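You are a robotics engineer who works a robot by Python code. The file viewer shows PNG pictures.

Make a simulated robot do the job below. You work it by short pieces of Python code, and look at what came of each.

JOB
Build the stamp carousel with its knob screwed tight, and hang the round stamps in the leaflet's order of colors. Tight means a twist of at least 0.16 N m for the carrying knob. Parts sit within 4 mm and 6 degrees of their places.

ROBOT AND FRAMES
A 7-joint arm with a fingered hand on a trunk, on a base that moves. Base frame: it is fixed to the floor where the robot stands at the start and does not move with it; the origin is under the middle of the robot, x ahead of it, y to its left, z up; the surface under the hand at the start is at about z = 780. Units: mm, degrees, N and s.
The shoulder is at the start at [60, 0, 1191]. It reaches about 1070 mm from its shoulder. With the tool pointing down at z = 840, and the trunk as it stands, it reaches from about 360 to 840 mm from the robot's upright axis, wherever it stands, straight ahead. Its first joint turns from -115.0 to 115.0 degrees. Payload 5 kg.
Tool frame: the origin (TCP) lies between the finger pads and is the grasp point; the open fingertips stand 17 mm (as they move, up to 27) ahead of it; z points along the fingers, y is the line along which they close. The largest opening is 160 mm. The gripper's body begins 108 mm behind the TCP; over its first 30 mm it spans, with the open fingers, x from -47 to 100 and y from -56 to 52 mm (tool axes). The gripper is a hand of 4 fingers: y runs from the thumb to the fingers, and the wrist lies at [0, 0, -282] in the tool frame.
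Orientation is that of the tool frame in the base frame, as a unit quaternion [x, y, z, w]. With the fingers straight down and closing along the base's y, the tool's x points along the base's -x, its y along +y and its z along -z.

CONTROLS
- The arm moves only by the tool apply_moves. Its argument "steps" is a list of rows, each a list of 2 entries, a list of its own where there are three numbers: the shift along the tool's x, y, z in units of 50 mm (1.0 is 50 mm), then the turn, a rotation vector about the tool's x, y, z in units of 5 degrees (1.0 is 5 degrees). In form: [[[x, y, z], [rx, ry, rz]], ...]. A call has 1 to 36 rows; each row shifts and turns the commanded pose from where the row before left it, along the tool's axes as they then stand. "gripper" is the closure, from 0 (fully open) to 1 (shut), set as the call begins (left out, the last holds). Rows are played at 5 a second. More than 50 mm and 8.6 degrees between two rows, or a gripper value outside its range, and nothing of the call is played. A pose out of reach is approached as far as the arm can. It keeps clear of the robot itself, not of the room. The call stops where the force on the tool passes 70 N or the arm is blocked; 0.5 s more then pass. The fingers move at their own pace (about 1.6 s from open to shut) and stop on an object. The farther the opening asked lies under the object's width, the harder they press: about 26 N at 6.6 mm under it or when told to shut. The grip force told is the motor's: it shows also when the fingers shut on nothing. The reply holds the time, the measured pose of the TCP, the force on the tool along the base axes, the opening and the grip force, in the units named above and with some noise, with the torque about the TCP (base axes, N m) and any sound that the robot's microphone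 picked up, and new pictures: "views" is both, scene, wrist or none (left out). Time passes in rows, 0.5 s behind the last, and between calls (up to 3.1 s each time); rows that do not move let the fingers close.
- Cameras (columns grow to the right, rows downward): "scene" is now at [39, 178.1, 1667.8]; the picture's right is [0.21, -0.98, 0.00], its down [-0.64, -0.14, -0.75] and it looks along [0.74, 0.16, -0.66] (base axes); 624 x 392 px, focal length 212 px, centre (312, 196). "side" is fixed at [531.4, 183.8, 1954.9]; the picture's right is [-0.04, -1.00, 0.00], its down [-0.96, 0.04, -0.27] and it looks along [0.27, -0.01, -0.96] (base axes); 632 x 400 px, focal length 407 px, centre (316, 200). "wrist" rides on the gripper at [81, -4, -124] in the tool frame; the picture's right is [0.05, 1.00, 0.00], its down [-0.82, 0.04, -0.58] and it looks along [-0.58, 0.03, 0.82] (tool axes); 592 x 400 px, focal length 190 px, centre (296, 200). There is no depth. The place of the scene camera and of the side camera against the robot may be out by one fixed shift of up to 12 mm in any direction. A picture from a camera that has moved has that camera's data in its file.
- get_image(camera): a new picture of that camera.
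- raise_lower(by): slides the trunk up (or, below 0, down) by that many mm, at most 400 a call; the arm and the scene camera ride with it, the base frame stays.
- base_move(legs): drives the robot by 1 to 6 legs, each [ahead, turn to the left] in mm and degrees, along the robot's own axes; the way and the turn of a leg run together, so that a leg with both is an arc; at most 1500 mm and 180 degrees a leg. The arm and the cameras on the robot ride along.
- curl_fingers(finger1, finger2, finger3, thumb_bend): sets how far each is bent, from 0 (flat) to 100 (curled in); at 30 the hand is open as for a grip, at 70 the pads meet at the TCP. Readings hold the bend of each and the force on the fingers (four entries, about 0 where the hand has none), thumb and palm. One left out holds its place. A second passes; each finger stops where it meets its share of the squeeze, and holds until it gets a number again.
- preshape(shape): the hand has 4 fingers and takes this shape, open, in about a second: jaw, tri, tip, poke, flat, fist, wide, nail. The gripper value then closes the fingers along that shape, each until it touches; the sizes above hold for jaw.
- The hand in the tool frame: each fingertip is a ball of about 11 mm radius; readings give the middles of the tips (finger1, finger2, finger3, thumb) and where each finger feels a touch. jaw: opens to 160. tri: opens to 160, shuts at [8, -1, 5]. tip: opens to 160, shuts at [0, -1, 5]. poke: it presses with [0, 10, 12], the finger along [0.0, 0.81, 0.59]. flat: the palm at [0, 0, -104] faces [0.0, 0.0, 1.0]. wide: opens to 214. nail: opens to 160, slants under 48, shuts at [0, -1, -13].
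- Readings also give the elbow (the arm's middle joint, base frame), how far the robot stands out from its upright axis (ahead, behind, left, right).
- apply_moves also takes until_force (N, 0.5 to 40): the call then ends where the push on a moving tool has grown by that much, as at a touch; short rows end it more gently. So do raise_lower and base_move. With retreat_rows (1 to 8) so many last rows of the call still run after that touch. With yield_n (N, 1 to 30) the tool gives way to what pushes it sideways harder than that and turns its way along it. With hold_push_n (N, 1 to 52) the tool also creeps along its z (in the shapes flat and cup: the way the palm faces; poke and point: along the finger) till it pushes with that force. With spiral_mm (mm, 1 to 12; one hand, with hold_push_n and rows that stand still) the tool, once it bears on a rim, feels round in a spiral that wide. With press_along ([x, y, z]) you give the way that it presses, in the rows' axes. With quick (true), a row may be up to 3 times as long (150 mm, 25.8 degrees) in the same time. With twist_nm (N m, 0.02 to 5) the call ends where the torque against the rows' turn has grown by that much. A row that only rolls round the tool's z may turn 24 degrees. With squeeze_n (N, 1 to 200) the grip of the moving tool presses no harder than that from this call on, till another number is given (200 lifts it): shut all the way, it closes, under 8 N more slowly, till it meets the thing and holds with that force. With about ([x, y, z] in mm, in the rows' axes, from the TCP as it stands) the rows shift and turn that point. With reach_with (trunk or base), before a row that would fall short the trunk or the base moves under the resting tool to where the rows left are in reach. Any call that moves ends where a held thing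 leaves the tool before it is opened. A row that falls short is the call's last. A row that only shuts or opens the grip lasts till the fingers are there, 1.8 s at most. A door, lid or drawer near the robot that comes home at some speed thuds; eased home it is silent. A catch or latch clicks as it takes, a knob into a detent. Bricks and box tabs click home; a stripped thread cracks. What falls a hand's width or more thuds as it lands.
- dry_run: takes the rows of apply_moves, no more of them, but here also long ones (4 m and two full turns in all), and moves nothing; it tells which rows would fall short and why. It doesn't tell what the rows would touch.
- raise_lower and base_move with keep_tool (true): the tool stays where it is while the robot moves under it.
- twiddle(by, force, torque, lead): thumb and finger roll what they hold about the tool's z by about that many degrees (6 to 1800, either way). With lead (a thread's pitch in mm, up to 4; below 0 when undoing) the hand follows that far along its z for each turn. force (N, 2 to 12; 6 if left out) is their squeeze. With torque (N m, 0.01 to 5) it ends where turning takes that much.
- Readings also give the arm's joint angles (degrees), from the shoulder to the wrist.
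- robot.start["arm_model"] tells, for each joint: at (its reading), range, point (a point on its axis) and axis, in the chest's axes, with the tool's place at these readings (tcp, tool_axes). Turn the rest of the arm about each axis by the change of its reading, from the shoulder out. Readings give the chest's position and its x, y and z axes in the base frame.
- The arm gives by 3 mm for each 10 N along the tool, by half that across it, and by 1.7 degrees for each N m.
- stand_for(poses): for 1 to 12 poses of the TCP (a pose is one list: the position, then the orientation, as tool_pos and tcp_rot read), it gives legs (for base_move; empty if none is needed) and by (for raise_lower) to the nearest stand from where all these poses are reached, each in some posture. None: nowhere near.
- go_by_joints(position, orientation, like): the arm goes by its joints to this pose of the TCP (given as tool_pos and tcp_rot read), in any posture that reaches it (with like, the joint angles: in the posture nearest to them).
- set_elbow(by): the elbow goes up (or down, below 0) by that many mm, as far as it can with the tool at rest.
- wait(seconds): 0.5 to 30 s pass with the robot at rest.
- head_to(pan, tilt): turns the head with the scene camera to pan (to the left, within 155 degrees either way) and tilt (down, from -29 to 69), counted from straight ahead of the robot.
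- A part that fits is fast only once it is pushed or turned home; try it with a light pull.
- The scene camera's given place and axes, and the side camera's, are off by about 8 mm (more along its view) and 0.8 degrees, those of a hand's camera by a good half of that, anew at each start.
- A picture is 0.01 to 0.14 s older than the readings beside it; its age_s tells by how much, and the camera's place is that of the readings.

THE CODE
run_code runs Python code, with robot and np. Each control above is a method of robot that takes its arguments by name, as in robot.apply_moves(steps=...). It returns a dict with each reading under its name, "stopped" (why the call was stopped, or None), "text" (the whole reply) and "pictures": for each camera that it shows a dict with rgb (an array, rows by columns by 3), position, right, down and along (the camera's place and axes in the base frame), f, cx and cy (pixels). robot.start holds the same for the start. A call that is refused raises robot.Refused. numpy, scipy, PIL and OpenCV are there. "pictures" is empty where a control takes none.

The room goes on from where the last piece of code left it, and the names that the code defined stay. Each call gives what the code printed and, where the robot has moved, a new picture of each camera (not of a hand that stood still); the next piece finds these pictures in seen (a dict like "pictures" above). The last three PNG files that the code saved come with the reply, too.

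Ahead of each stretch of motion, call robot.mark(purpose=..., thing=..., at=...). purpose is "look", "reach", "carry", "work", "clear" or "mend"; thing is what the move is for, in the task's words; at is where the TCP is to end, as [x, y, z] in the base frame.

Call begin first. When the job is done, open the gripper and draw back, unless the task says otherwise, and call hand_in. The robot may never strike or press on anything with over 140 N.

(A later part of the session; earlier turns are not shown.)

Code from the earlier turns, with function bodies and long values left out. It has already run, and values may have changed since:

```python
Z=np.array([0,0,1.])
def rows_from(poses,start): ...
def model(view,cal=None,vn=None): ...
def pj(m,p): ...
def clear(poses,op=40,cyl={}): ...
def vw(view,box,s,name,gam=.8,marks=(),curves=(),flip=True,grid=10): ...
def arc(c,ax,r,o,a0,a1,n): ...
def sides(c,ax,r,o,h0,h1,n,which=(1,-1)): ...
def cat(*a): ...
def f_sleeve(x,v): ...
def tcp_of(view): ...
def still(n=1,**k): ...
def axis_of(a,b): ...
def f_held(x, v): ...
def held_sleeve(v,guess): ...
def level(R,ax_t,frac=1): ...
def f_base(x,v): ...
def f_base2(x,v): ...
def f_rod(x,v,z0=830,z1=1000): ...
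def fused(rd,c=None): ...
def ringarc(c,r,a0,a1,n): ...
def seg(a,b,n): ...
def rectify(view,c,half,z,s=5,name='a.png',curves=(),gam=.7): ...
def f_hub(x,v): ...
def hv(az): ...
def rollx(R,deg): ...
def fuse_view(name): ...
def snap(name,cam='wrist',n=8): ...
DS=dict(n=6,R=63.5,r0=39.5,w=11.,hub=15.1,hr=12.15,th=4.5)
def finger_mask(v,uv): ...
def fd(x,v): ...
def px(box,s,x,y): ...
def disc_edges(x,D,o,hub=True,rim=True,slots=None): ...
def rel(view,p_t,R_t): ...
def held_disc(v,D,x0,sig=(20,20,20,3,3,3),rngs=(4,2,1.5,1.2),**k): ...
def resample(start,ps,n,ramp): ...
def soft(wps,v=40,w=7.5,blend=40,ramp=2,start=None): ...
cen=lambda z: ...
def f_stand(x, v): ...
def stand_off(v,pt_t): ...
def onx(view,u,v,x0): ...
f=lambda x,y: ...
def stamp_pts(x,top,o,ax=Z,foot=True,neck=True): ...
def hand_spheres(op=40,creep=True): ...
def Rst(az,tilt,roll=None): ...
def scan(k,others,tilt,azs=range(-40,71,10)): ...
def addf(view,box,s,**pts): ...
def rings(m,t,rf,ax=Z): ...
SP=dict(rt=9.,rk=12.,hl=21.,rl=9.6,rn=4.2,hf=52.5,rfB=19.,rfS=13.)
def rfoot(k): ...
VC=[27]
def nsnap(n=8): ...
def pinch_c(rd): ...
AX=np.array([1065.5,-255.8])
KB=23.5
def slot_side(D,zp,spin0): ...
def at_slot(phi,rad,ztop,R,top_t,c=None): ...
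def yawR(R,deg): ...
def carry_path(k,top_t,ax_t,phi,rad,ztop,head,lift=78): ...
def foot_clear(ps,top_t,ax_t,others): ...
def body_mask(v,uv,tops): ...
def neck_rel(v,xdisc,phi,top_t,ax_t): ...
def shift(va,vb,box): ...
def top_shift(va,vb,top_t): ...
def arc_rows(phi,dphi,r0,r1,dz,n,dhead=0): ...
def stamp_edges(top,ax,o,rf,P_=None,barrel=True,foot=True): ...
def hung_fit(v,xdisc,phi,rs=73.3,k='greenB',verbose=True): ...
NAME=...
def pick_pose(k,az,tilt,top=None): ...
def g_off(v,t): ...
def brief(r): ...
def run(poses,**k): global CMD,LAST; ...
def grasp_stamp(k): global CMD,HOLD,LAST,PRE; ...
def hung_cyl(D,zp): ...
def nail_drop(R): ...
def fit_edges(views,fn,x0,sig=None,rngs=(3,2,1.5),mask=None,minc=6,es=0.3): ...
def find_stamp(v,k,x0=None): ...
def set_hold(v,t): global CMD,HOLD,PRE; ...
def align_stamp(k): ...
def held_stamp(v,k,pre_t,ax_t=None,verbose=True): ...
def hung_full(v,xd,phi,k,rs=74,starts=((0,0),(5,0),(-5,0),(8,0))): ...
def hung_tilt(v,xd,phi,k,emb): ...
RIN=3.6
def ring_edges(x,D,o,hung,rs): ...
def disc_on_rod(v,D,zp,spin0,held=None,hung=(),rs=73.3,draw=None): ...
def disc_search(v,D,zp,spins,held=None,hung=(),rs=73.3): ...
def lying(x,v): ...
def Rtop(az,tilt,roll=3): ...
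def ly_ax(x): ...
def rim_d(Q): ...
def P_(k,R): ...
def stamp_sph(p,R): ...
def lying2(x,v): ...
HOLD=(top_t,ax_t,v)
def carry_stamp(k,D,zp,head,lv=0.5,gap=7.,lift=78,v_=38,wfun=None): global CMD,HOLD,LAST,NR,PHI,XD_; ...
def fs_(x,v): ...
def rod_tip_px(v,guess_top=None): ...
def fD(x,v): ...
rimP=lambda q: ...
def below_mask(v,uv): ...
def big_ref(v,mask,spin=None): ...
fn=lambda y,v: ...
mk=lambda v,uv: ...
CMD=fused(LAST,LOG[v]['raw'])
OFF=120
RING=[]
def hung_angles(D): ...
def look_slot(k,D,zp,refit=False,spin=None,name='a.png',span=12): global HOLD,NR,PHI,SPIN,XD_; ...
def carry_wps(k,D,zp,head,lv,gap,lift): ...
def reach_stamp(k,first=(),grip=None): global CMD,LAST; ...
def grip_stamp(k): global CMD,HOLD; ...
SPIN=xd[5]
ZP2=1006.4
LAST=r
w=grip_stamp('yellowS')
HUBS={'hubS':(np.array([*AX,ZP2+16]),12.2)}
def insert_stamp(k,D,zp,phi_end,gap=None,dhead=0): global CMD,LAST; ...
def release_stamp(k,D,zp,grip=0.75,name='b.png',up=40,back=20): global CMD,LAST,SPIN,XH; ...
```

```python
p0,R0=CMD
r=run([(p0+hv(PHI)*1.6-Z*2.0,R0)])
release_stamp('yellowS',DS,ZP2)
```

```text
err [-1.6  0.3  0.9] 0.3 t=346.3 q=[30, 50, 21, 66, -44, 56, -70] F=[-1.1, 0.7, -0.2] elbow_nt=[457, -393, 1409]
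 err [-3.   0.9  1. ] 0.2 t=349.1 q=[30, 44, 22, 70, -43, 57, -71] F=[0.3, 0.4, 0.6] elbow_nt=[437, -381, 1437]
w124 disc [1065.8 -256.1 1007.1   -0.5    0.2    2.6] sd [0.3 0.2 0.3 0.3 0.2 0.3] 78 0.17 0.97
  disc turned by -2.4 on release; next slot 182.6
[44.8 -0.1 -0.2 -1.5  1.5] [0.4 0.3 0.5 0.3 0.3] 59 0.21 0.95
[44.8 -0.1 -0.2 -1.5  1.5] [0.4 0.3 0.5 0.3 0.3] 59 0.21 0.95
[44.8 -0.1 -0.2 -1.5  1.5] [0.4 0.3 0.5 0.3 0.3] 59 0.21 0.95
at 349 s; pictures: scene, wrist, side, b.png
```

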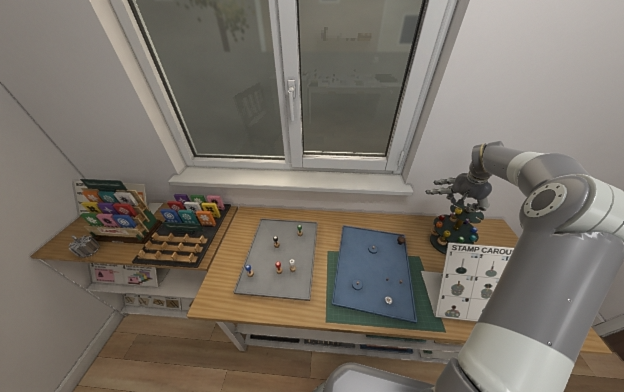

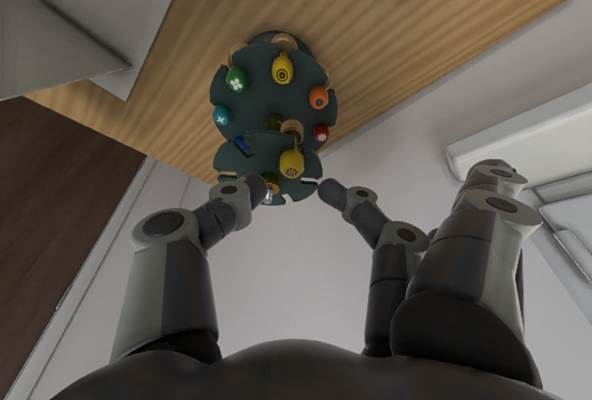

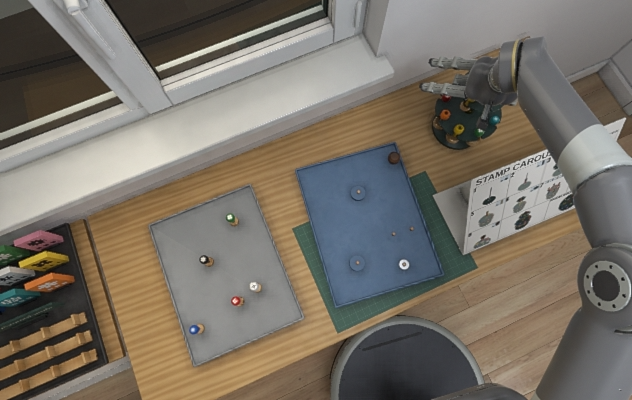

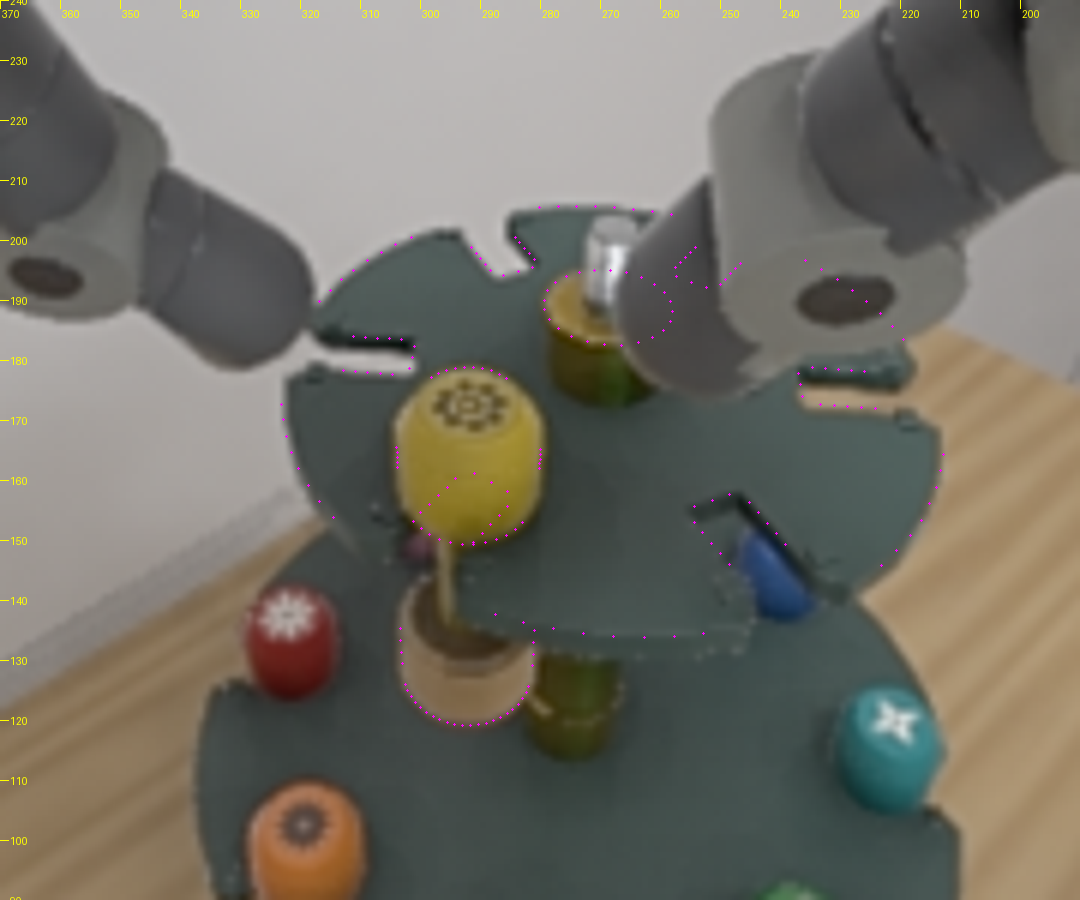

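```python
def insert_stamp(k,D,zp,phi_end,gap=None,head_end=None,head=None):
    global CMD,LAST
    top_t,ax_t,_=HOLD;p0,R0=CMD;e=hv(PHI);tt=hv(PHI+90);nd=nail_drop(R0)
    gap=max(6.,nd+4.) if gap is None else gap;gend=max(2.5,nd+2.0)
    rin=D['r0']+RIN+.3;L=(NR['krad']+NR['rad'])/2-rin-1.2
    pa=p0-tt*NR['tan']+Z*(gap-NR['gap'])
    ps=[(p0+(pa-p0)*f_-e*d,R0) for f_,d in((.5,2),(.9,5.5),(1,10))]+[(pa-e*d,R0) for d in np.linspace(10,L,6)[1:]]
    cl=clear(ps,22,dict(hung_cyl(D,zp),**HUBS));print('nail under knob %.1f'%nd,{a:b for a,b in cl.items() if b[0]<20})
    assert min([99]+[b[0] for a,b in cl.items()])>-3
    r=run(ps,until_force=3)
    look_slot(k,D,zp,span=7)
    assert rin-3<NR['krad']<rin+5.5
    v='w%d'%VC[0];p,R=tcp_of(v);kn=p+R@(top_t-ax_t*KB);d=(kn-XD_[:3])*[1,1,0];a0=np.degrees(np.arctan2(d[1],d[0]))%360;r0_=np.linalg.norm(d)
    if phi_end is None:
        mv=-hv(PHI)*(r0_-rin)+Z*(gend-NR['gap'])
        if np.linalg.norm(mv)>1:run([(CMD[0]+mv,CMD[1])])
        look_slot(k,D,zp,span=5);return
    dphi=phi_end-a0;n=int(np.ceil(abs(np.radians(dphi))*rin/5.5))+1
    a=CMD[1][:,1];hd0=np.degrees(np.arctan2(a[1],a[0]))-90
    ar=arc_rows(a0,dphi,r0_,rin,gend-NR['gap'],max(n,4),head_end-hd0)
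    cl2=clear(ar,22,HUBS);print({a:b for a,b in cl2.items() if b[0]<20});assert min([99]+[b[0] for a,b in cl2.items()])>1
    dr=robot.dry_run(steps=rows_from(ar,CMD));assert 'every row' in dr['text'],dr['text']
    robot.mark(purpose='work',thing='turn the disc to its next slot by the %s stamp'%NAME[k],at=ar[-1][0].round().tolist())
    r=run(ar);assert not r.get('short')
    look_slot(k,D,zp,spin=SPIN+dphi+3)
reach_stamp('blueS',grip=0.72)
v=align_stamp('blueS')
w=grip_stamp('blueS');print(w)
assert w>40
carry_stamp('blueS',DS,ZP2,9,lv=0.5,gap=7.,lift=80,v_=40)
```

```text
22 rows {'blueS': 19, 'yellowS_h': 27}
 err [ 0.7 -0.2  0.1] 0.3 t=354.0 q=[-44, 58, 28, 76, -61, 63, -12] F=[-0.3, -0.5, -1.1] elbow_nt=[463, 6, 1368]
w125 blueS vs map [1.3 0.5] 84 0.16 0.99
  knob from pinch: ahead -0.2 left 0.9 up -35.2
 err [ 0.9  0.6 -1.4] 0.4 t=355.3 q=[-44, 61, 27, 75, -62, 60, -10] F=[-0.2, -0.3, -0.3] elbow_nt=[468, 17, 1348]
w126 blueS vs map [-0.1  0.4] 84 0.27 0.87
  knob from pinch: ahead -0.7 left -0.8 up 0.3
 err [-0.1  0.3 -0.1] 0.1 t=357.0 q=[-44, 61, 27, 75, -62, 60, -10] F=[0.9, -0.1, 0.0] elbow_nt=[468, 17, 1348]
 grip [0.2, 18.1, 5.9] [-0.3, -24.7, 3.2] [0.0, 7.4, 0.1, 0.0, 7.4, 0.0]
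w127 blueS top [498.3 517.1 857.4] d [ 0.  -0.1  0.1] pinch y -2.1 lean ahead -0.5 left 0.8 69 0.22 0.87 | alts [(55, np.float64(-0.5)), (55, np.float64(-1.5)), (54, np.float64(-1.1)), (50, np.float64(0.8)), (43, np.float64(-8.9))]
42.8
29 rows {} foot 31
 err [1.9 0.  4.2] 0.6 t=363.3 q=[44, 50, 34, 67, -45, 69, -116] F=[0.0, 0.3, -0.2] elbow_nt=[413, -446, 1412]
 grip [0.2, 18.1, 5.9] [-0.3, -24.7, 3.2] [0.0, 7.7, 0.0, 0.0, 7.6, 0.0]
  top shift (array([0.73, 0.24], dtype=float32), 0.91)
w128 disc [1065.1 -257.  1006.9   -0.4   -0.1    1.3] sd [0.7 0.2 0.4 0.2 0.2 0.3] 72 0.15 0.99
  neck radial 80.1 tangential 1.8 | knob radial 80.3, over plate 10.9
  slot at 181.3
at 363 s; pictures: scene, wrist, side, b.png, a.png
```

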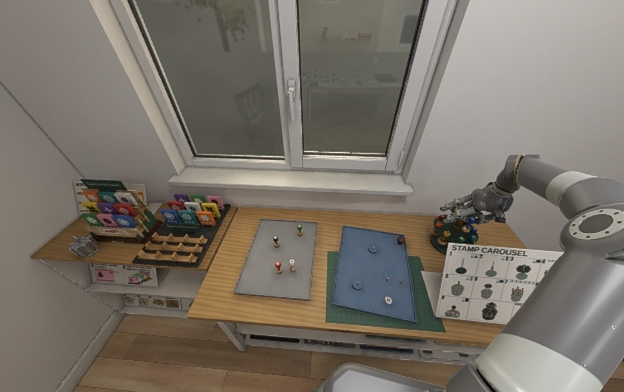

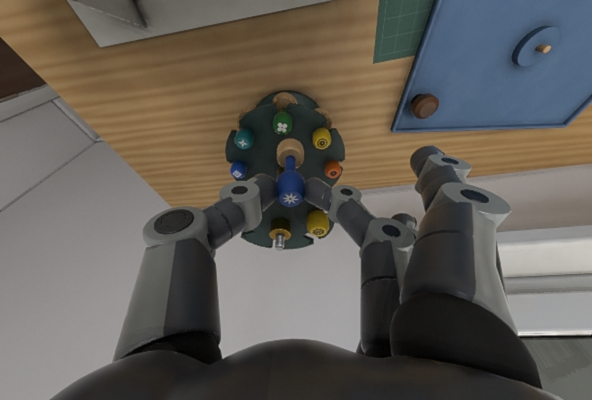

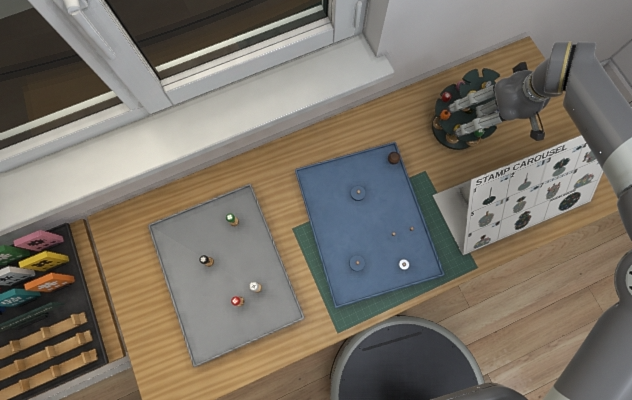

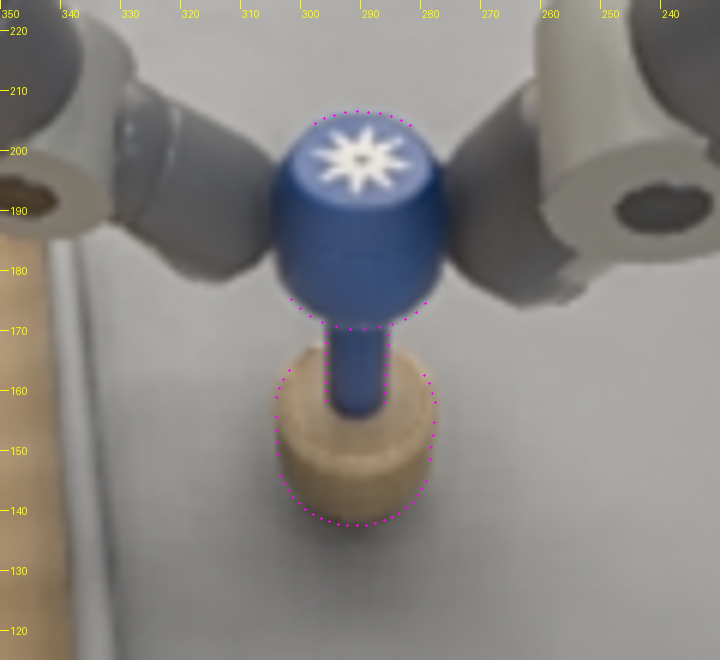

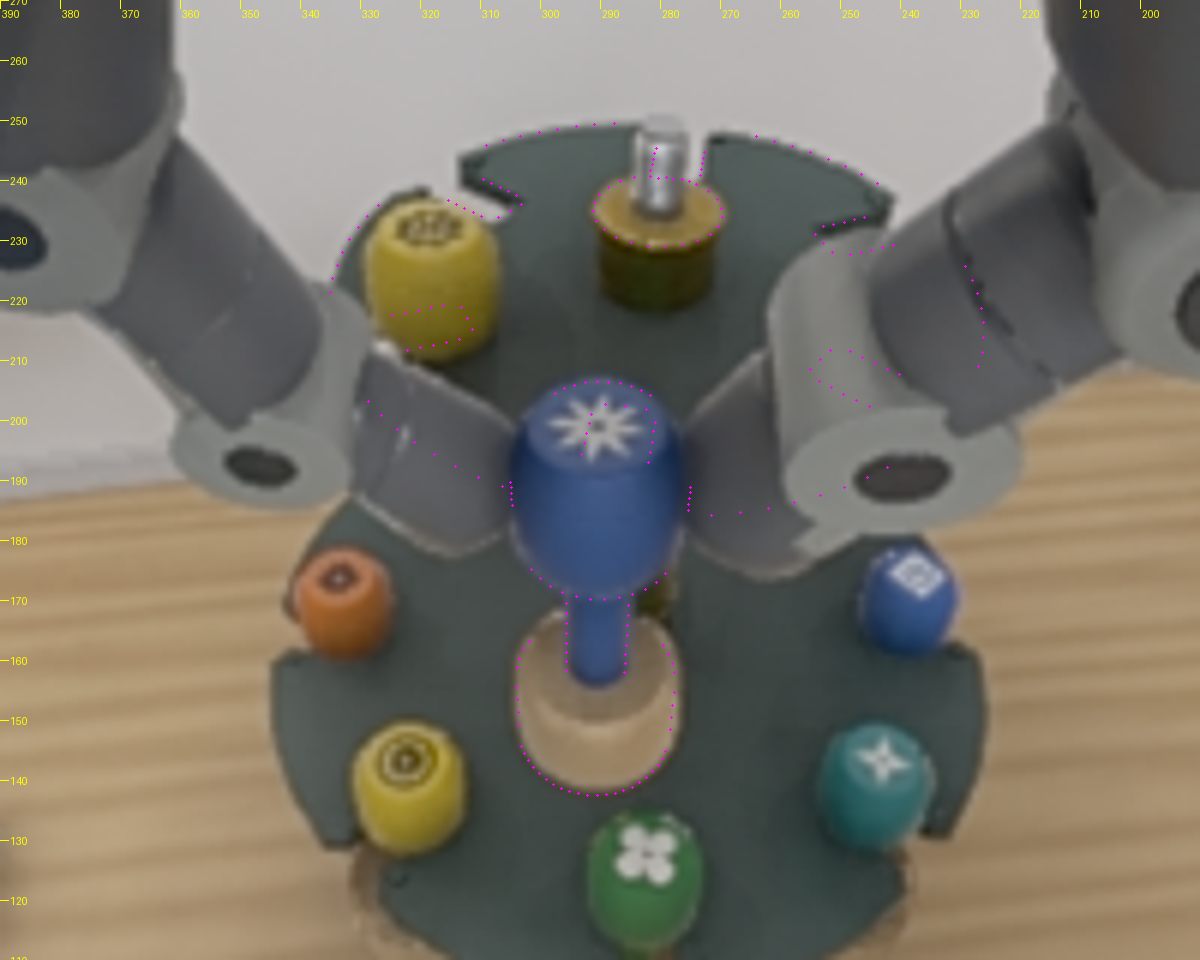

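```python
insert_stamp('blueS',DS,ZP2,116,head_end=-23)
ok=39.5<NR['krad']<43 and 1<NR['gap']<6
print(ok)
if ok: release_stamp('blueS',DS,ZP2)
```

```text
nail under knob 0.9 {'yellowS_h': (5, 7, 1)}
 err [0.9 0.2 2.6] 0.2 t=365.4 q=[39, 57, 32, 54, -46, 75, -120] F=[0.1, 0.3, 0.2] elbow_nt=[443, -443, 1373]
  top shift (array([0.68, 0.24], dtype=float32), 0.91)
w129 disc [1065.4 -257.2 1006.8   -0.1    0.2    0.7] sd [0.4 0.2 0.4 0.2 0.2 0.3] 66 0.13 1.0
  neck radial 44.7 tangential -0.0 | knob radial 44.8, over plate 3.8
  slot at 180.7
{'rod': (12, 9, 6), 'hubS': (5, 9, 6)}
 err [ 0.2 -0.4  2.9] 0.5 t=367.8 q=[28, 59, 23, 47, -47, 78, -85] F=[-0.8, 0.2, -0.4] elbow_nt=[489, -405, 1355]
  top shift (array([0.82, 0.3 ], dtype=float32), 0.9)
w130 disc [1065.3 -256.  1006.8   -0.    -0.3  -60.5] sd [0.2 0.2 0.3 0.4 0.3 0.3] 52 0.17 0.96
  neck radial 41.9 tangential -1.7 | knob radial 41.9, over plate 4.2
  slot at 119.5
True
 err [-0.3 -0.4  3.9] 0.2 t=370.5 q=[28, 53, 23, 52, -46, 80, -85] F=[0.1, 0.5, -0.5] elbow_nt=[473, -395, 1390]
w131 disc [1065.7 -256.3 1007.3   -0.4    0.2  -60.8] sd [0.3 0.2 0.4 0.4 0.3 0.2] 75 0.18 0.88
  disc turned by -0.3 on release; next slot 179.2
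[44.  -0.4  0.2 -1.2  1.3] [0.4 0.3 0.6 0.3 0.3] 53 0.22 0.91
[44.  -0.4  0.2 -1.2  1.3] [0.4 0.3 0.6 0.3 0.3] 54 0.22 0.89
[44.  -0.4  0.2 -1.2  1.3] [0.4 0.3 0.6 0.3 0.3] 55 0.23 0.87
at 370 s; pictures: scene, wrist, side, a.png, b.png
```

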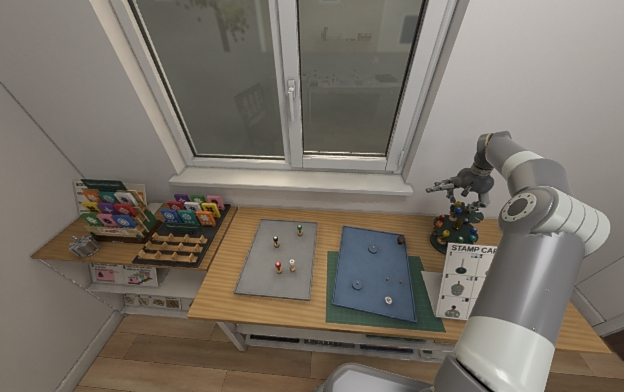

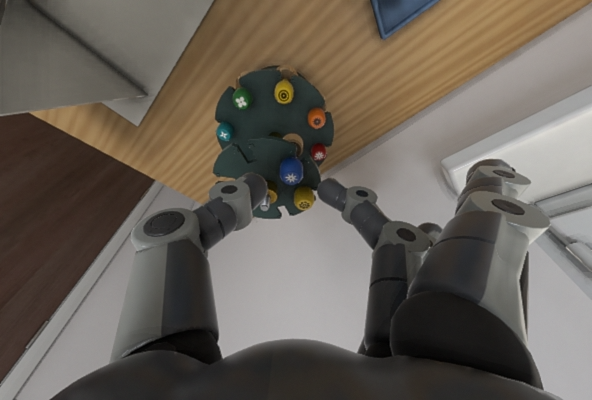

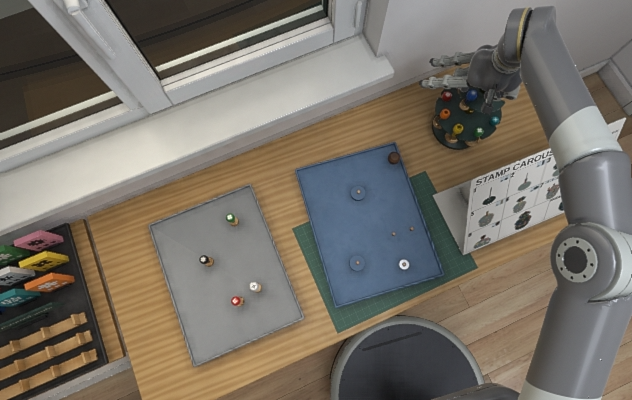

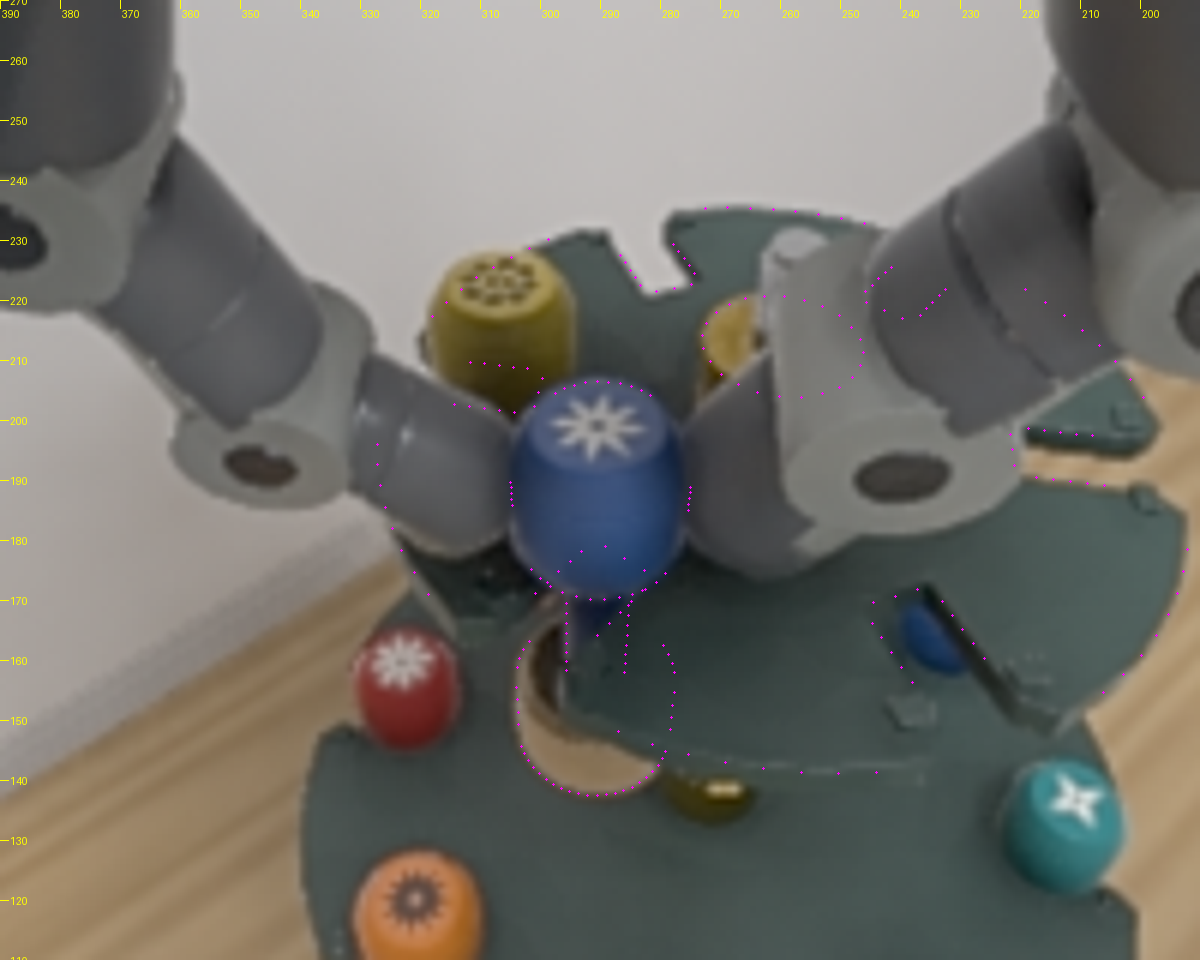

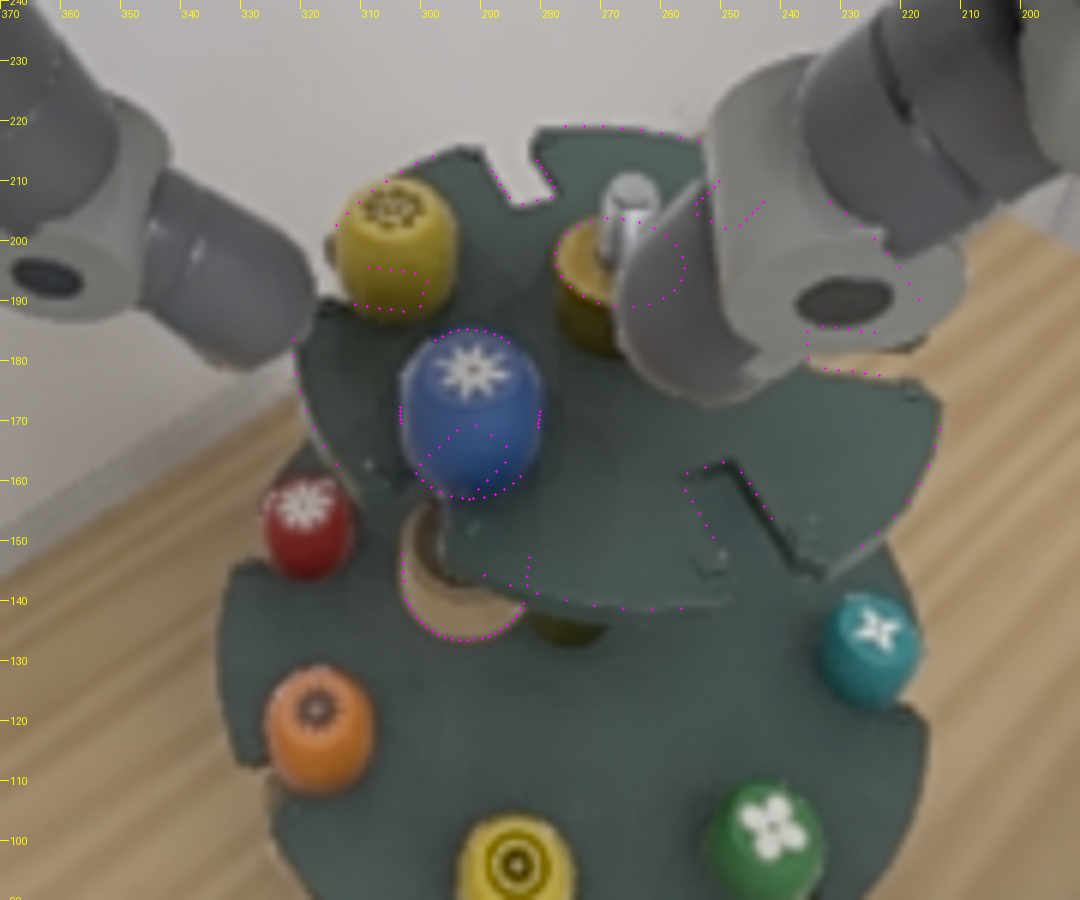

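```python
reach_stamp('greenS',grip=0.72)
v=align_stamp('greenS')
w=grip_stamp('greenS');print(w)
assert w>40
carry_stamp('greenS',DS,ZP2,6,lv=0.5,gap=6.,lift=60,v_=40)
```

```text
18 rows {'greenS': 20, 'blueS_h': 29}
 err [1.5 3.2 1. ] 0.3 t=374.6 q=[-25, 67, 25, 54, -57, 69, -42] F=[-0.3, -0.5, -0.6] elbow_nt=[545, -83, 1307]
w132 greenS vs map [1.8 0.9] 82 0.11 0.93
  knob from pinch: ahead 1.1 left -1.8 up -36.9
 err [-1.4  0.8 -0.7] 0.3 t=375.8 q=[-24, 70, 26, 54, -59, 66, -39] F=[-0.6, -0.5, -0.6] elbow_nt=[554, -84, 1287]
w133 greenS vs map [0.9 1.2] 73 0.18 0.96
  knob from pinch: ahead 0.7 left 2.1 up 1.1
 err [-0.4  0.  -0.4] 0.0 t=377.7 q=[-24, 70, 26, 54, -59, 66, -39] F=[0.1, -0.9, 0.2] elbow_nt=[551, -86, 1286]
 grip [-0.2, 19.7, 5.6] [0.5, -21.9, 4.1] [0.0, 8.6, 0.0, 0.0, 8.4, 0.1]
w134 greenS top [791.  428.4 857.5] d [ 0.  -0.5  0. ] pinch y 0.1 lean ahead 0.3 left 0.7 63 0.16 0.9 | alts [(53, np.float64(0.3)), (49, np.float64(0.2)), (48, np.float64(-0.6)), (44, np.float64(-1.0)), (36, np.float64(4.3))]
41.599999999999994
23 rows {} foot 99
 err [ 5.   0.5 -3.6] 0.4 t=382.7 q=[43, 51, 34, 68, -45, 67, -111] F=[0.1, 0.2, 0.1] elbow_nt=[413, -445, 1409]
 grip [-0.2, 19.7, 5.6] [0.5, -21.9, 4.1] [0.1, 8.4, 0.0, 0.0, 8.3, 0.0]
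  top shift (array([0.22, 0.37], dtype=float32), 0.96)
w135 disc [1065.6 -256.2 1007.    -0.2   -0.1  -61.8] sd [0.6 0.2 0.4 0.3 0.2 0.3] 79 0.16 0.99
  neck radial 77.1 tangential 0.6 | knob radial 77.1, over plate 2.6
  slot at 178.2
at 383 s; pictures: scene, wrist, side, b.png, a.png
```

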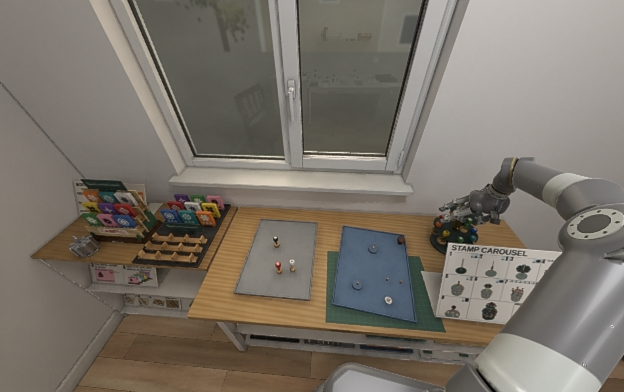

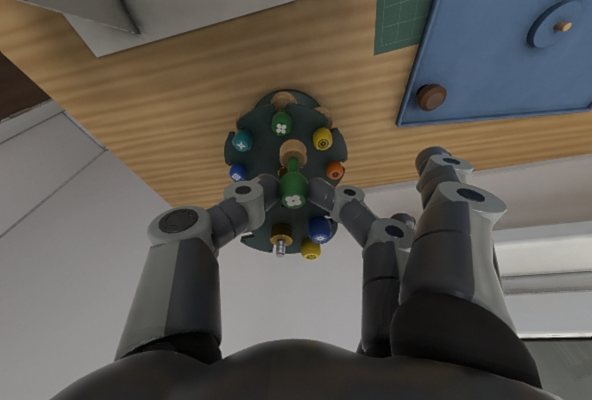

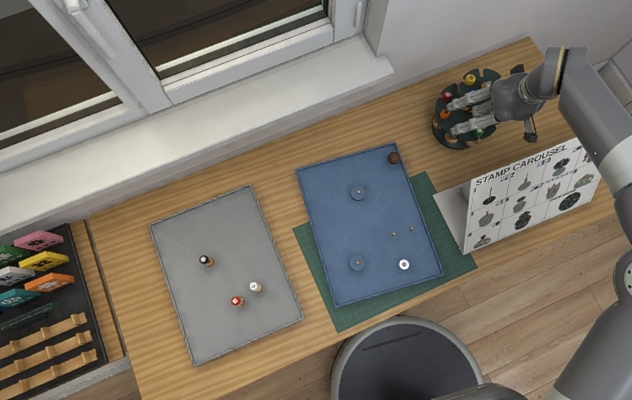

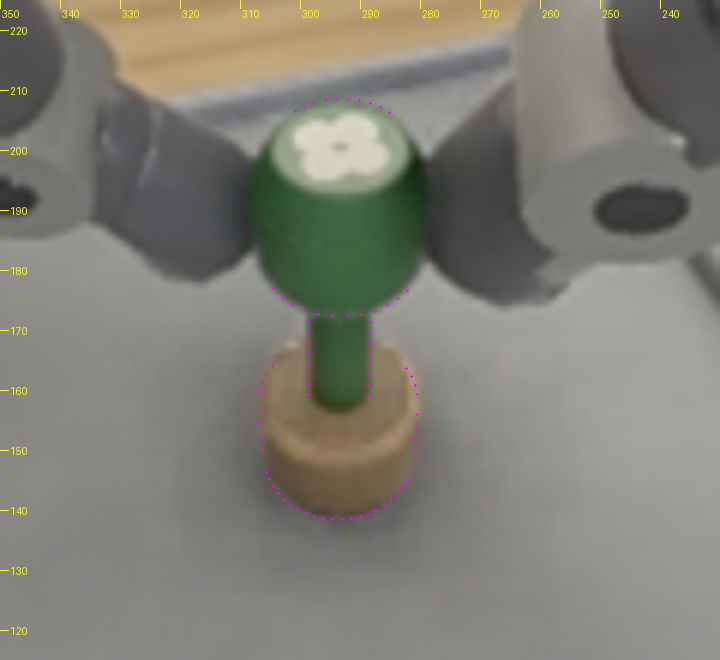

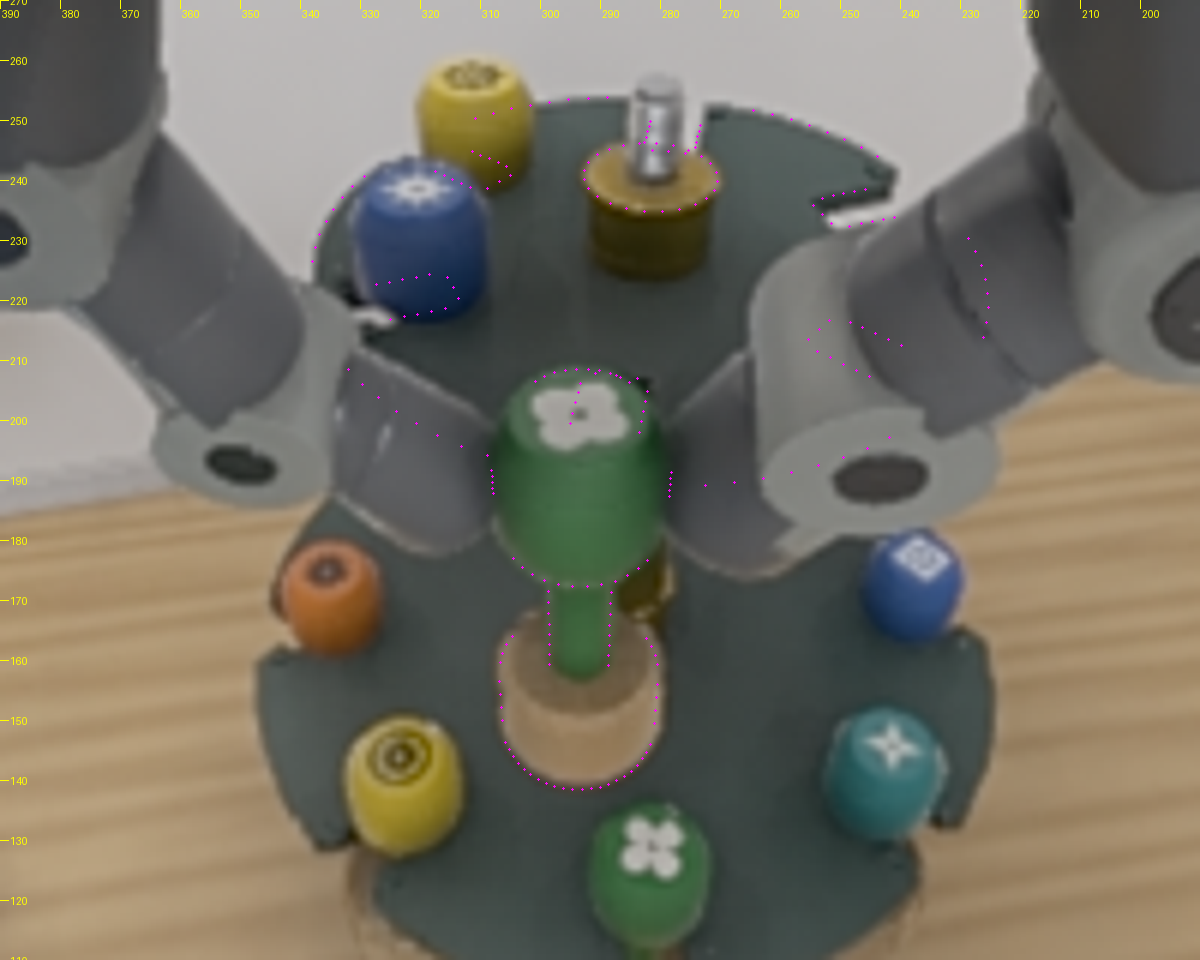

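```python
insert_stamp('greenS',DS,ZP2,116,head_end=-23)
ok=39.5<NR['krad']<43 and 1<NR['gap']<6
print(ok)
if ok: release_stamp('greenS',DS,ZP2)
```

```text
nail under knob 2.8 {'blueS_h': (11, 7, 1)}
 err [ 4.4  0.5 -1.8] 0.5 t=384.8 q=[40, 56, 33, 56, -46, 74, -116] F=[0.4, 0.8, 0.0] elbow_nt=[437, -443, 1377]
  top shift (array([0.26, 0.35], dtype=float32), 0.95)
w136 disc [1065.9 -255.9 1007.4   -0.1    0.2  -61.8] sd [0.4 0.2 0.4 0.4 0.2 0.4] 54 0.19 1.0
  neck radial 44.5 tangential -0.3 | knob radial 44.5, over plate 7.2
  slot at 178.2
{'rod': (15, 9, 6), 'hubS': (8, 9, 6)}
 err [ 2.9  0.9 -3.2] 0.5 t=387.1 q=[28, 59, 24, 47, -48, 78, -85] F=[-0.1, 1.2, -0.4] elbow_nt=[485, -404, 1361]
  top shift (array([0.34, 0.56], dtype=float32), 0.96)
w137 disc [1065.4 -255.8 1006.8    0.3   -0.4 -119.9] sd [0.3 0.2 0.4 0.4 0.3 0.2] 44 0.1 0.98
  neck radial 40.8 tangential -2.7 | knob radial 40.8, over plate 5.2
  slot at 120.1
True
 err [ 3.   0.8 -3.1] 0.5 t=389.8 q=[30, 53, 26, 53, -49, 79, -84] F=[0.6, 0.6, -1.0] elbow_nt=[466, -401, 1392]
w138 disc [1065.7 -257.2 1006.7   -0.3   -0.2 -119.6] sd [0.3 0.2 0.4 0.4 0.3 0.2] 68 0.15 0.97
  disc turned by 0.3 on release; next slot 180.4
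[44.7 -0.5  0.3 -1.3  0.2] [0.4 0.3 0.6 0.4 0.4] 46 0.19 0.78
[44.6 -0.4  0.1 -1.2  0.4] [0.4 0.3 0.6 0.4 0.4] 47 0.23 0.81
[46.   0.9 -0.1 -3.2  2.4] [0.4 0.3 0.6 0.3 0.3] 54 0.24 0.89
at 390 s; pictures: scene, wrist, side, a.png, b.png
```

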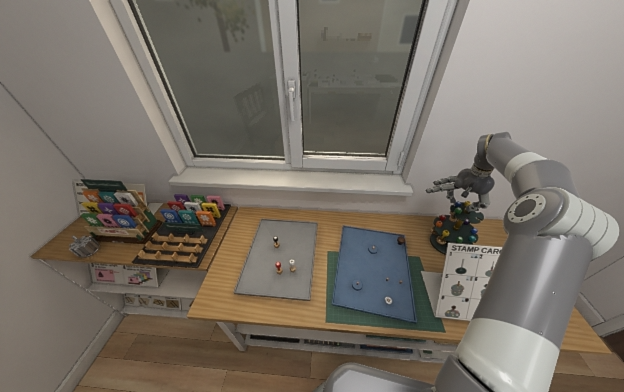

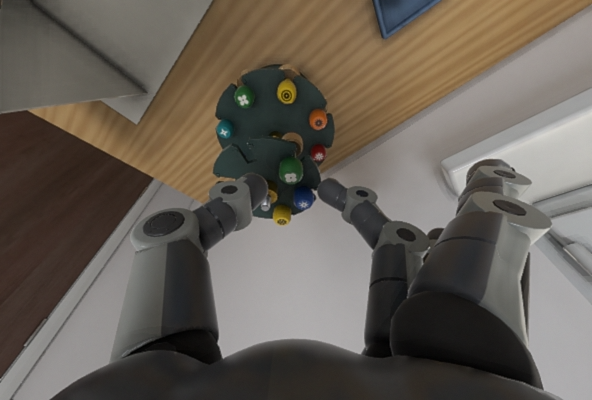

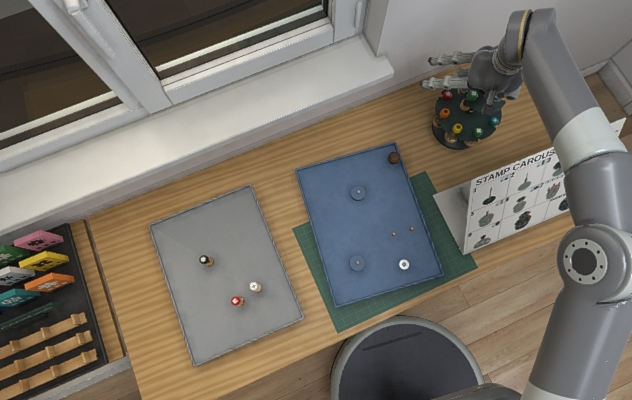

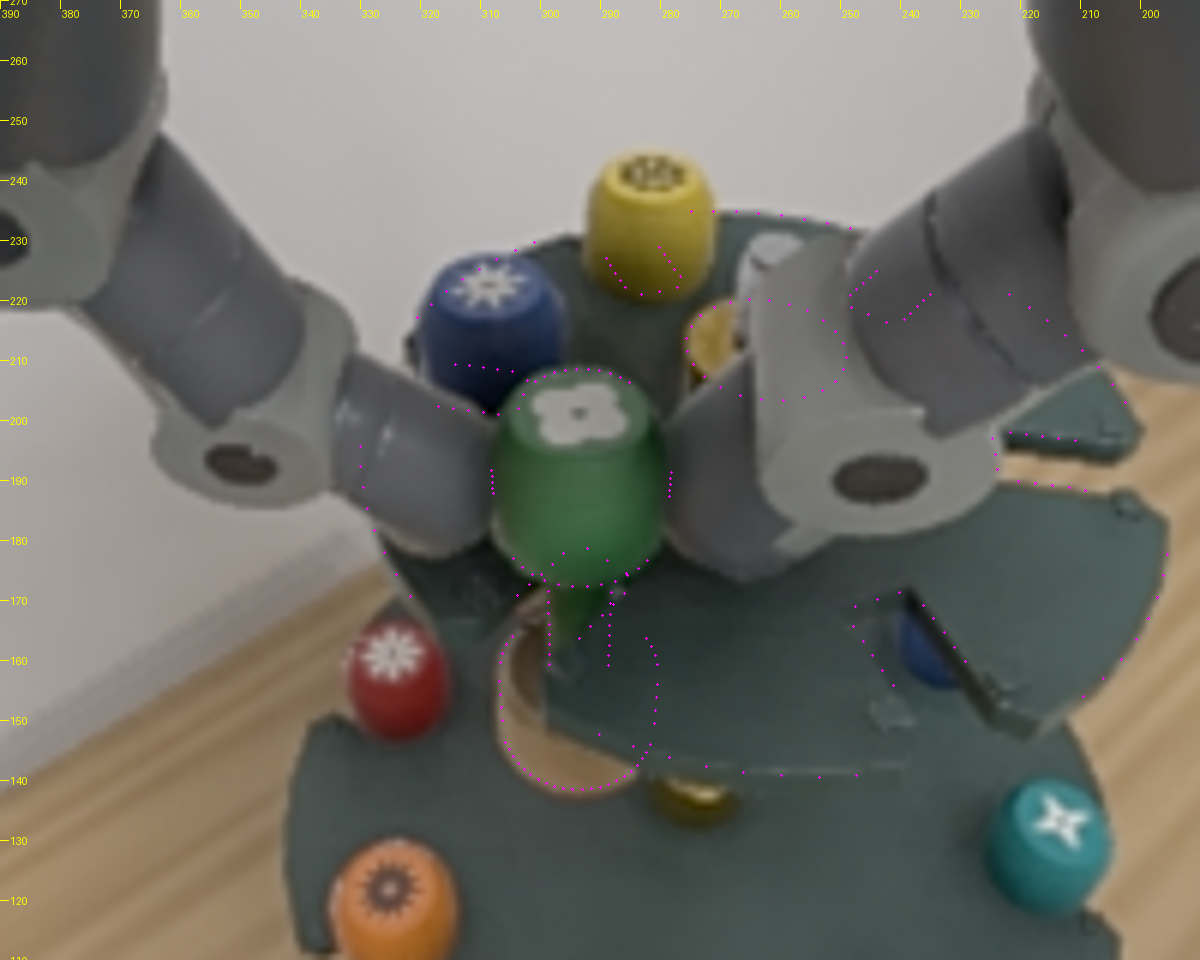

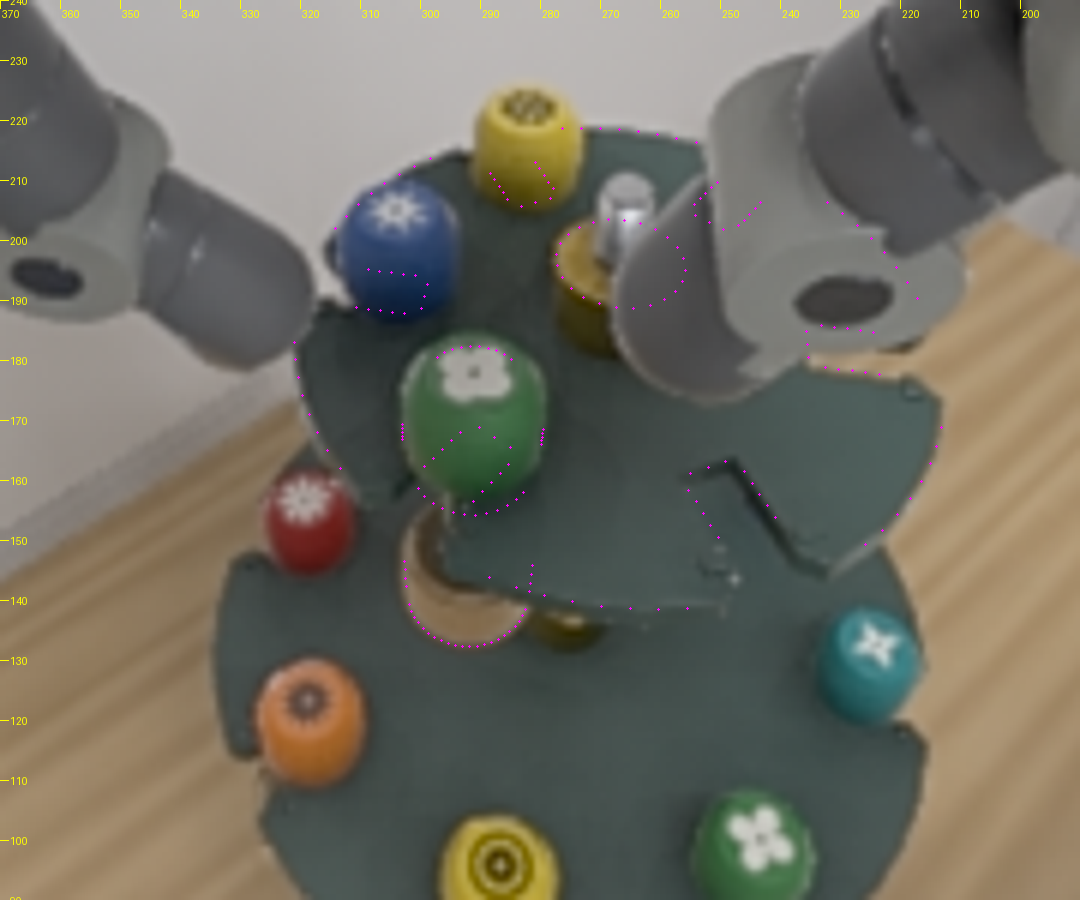

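```python
reach_stamp('white',grip=0.72)
v=align_stamp('white')
w=grip_stamp('white');print(w)
assert w>40
carry_stamp('white',DS,ZP2,8,lv=0.5,gap=7.,lift=60,v_=40)
```

```text
18 rows {'white': 19, 'greenS_h': 29}
!! stopped/short: None err [ 8.1 -0.7 -0.5] 0.4 t=393.8 q=[-28, 49, 26, 93, -58, 58, 12] F=[0.5, 0.3, -0.4] elbow_nt=[485, -85, 1416]
Traceback (most recent call last):
  File "code158", line 1, in <module>
    reach_stamp('white',grip=0.72)
    ~~~~~~~~~~~^^^^^^^^^^^^^^^^^^^
  File "code148", line 34, in reach_stamp
    r=run(ps,**({} if grip is None else dict(gripper=grip)));assert not r.get('short')
                                                                    ^^^^^^^^^^^^^^^^^^
AssertionError
at 394 s; pictures: scene, wrist, side
```

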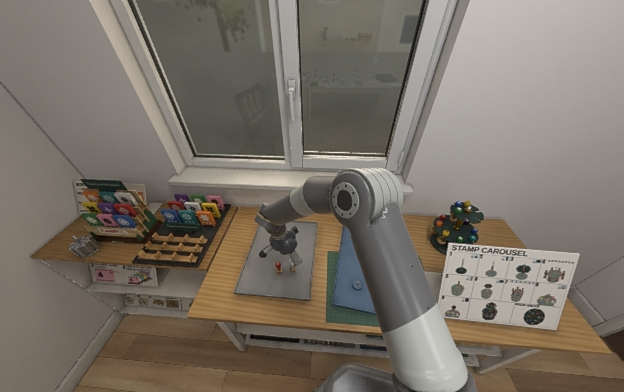

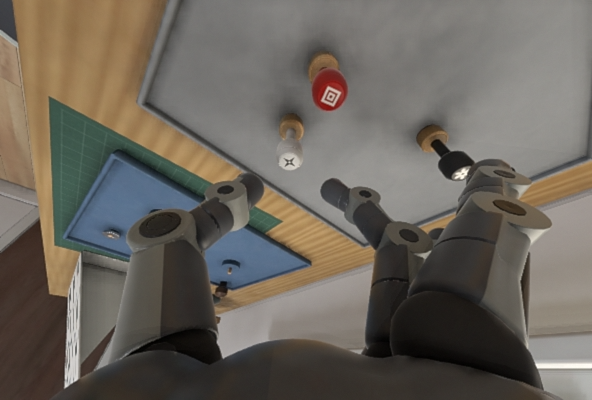

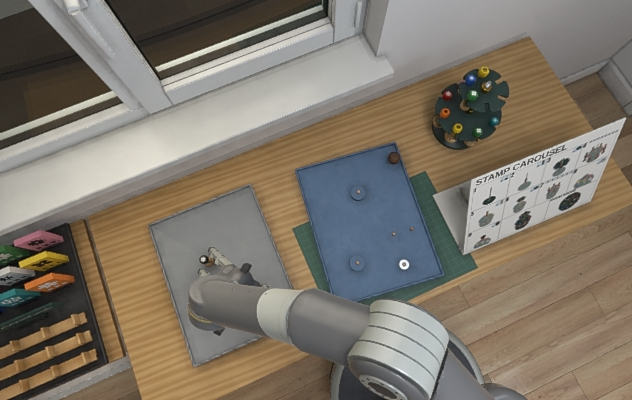

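```python
def align_stamp(k):
    v=nsnap();t=find_stamp(v,k);d,a,l=g_off(v,t);assert np.linalg.norm(d[:2])<12 and -45<d[2]<-28
    r=run(soft([(CMD[0]+d*[1,1,.4],CMD[1]),(CMD[0]+d,CMD[1])],v=14,blend=8,ramp=1))
    v=nsnap();t=find_stamp(v,k);d,a,l=g_off(v,t)
    if abs(d@a)>2.0 or abs(d@l)>3.2 or abs(d[2])>2.0:
        assert np.linalg.norm(d)<7
        r=run([(CMD[0]+d*.85,CMD[1])]);v=nsnap();t=find_stamp(v,k);d,a,l=g_off(v,t)
    assert abs(d@a)<2.6 and abs(d@l)<3.5 and abs(d[2])<2.5
    set_hold(v,t);return v
v=align_stamp('white')
w=grip_stamp('white');print(w)
assert w>40
carry_stamp('white',DS,ZP2,8,lv=0.5,gap=7.,lift=60,v_=40)
```

```text
w139 white vs map [0.2 0.4] 74 0.25 0.85
  knob from pinch: ahead -7.7 left -2.5 up -35.4
 err [-2.9  0.2  0.5] 0.1 t=394.9 q=[-30, 52, 24, 93, -60, 54, 17] F=[-0.5, 0.2, 0.1] elbow_nt=[493, -72, 1398]
w140 white vs map [-0.1  0.4] 83 0.33 0.84
  knob from pinch: ahead 2.9 left 1.2 up 0.3
 err [-1.4  2.6  0.5] 0.1 t=395.7 q=[-30, 52, 24, 92, -59, 55, 16] F=[0.2, 0.4, 0.3] elbow_nt=[492, -71, 1398]
w141 white vs map [-0.1  1.1] 79 0.25 0.89
  knob from pinch: ahead 0.4 left -1.4 up 0.1
 err [0.8 0.3 0.6] 0.1 t=397.8 q=[-30, 52, 24, 92, -59, 55, 16] F=[-0.5, 0.3, 0.5] elbow_nt=[492, -71, 1398]
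 grip [-0.4, 18.6, 6.1] [0.6, -22.0, 4.3] [0.0, 9.1, 0.0, 0.0, 9.1, 0.0]
w142 white top [603.1 363.9 857.4] d [ 0.  -0.5 -0.5] pinch y -0.5 lean ahead 0.2 left 2.3 72 0.22 0.92 | alts [(60, np.float64(0.2)), (59, np.float64(-1.2)), (59, np.float64(0.1)), (46, np.float64(5.2)), (37, np.float64(-5.6))]
40.6
24 rows {'black': (29, 0, 11)} foot 28
 err [-1.6 -2.  -3.1] 0.4 t=403.1 q=[46, 51, 37, 69, -46, 67, -113] F=[0.6, 0.5, 0.2] elbow_nt=[405, -456, 1407]
 grip [-0.4, 18.6, 6.1] [0.6, -22.0, 4.3] [0.1, 8.7, 0.1, 0.0, 8.8, 0.0]
  top shift (array([0.43, 0.08], dtype=float32), 0.75)
w143 disc [1065.8 -256.7 1006.3   -0.2   -0.1 -120.2] sd [0.7 0.2 0.4 0.3 0.3 0.4] 63 0.17 0.97
  neck radial 84.8 tangential 2.9 | knob radial 84.8, over plate 3.6
  slot at 179.8
at 403 s; pictures: scene, wrist, side, b.png, a.png
```

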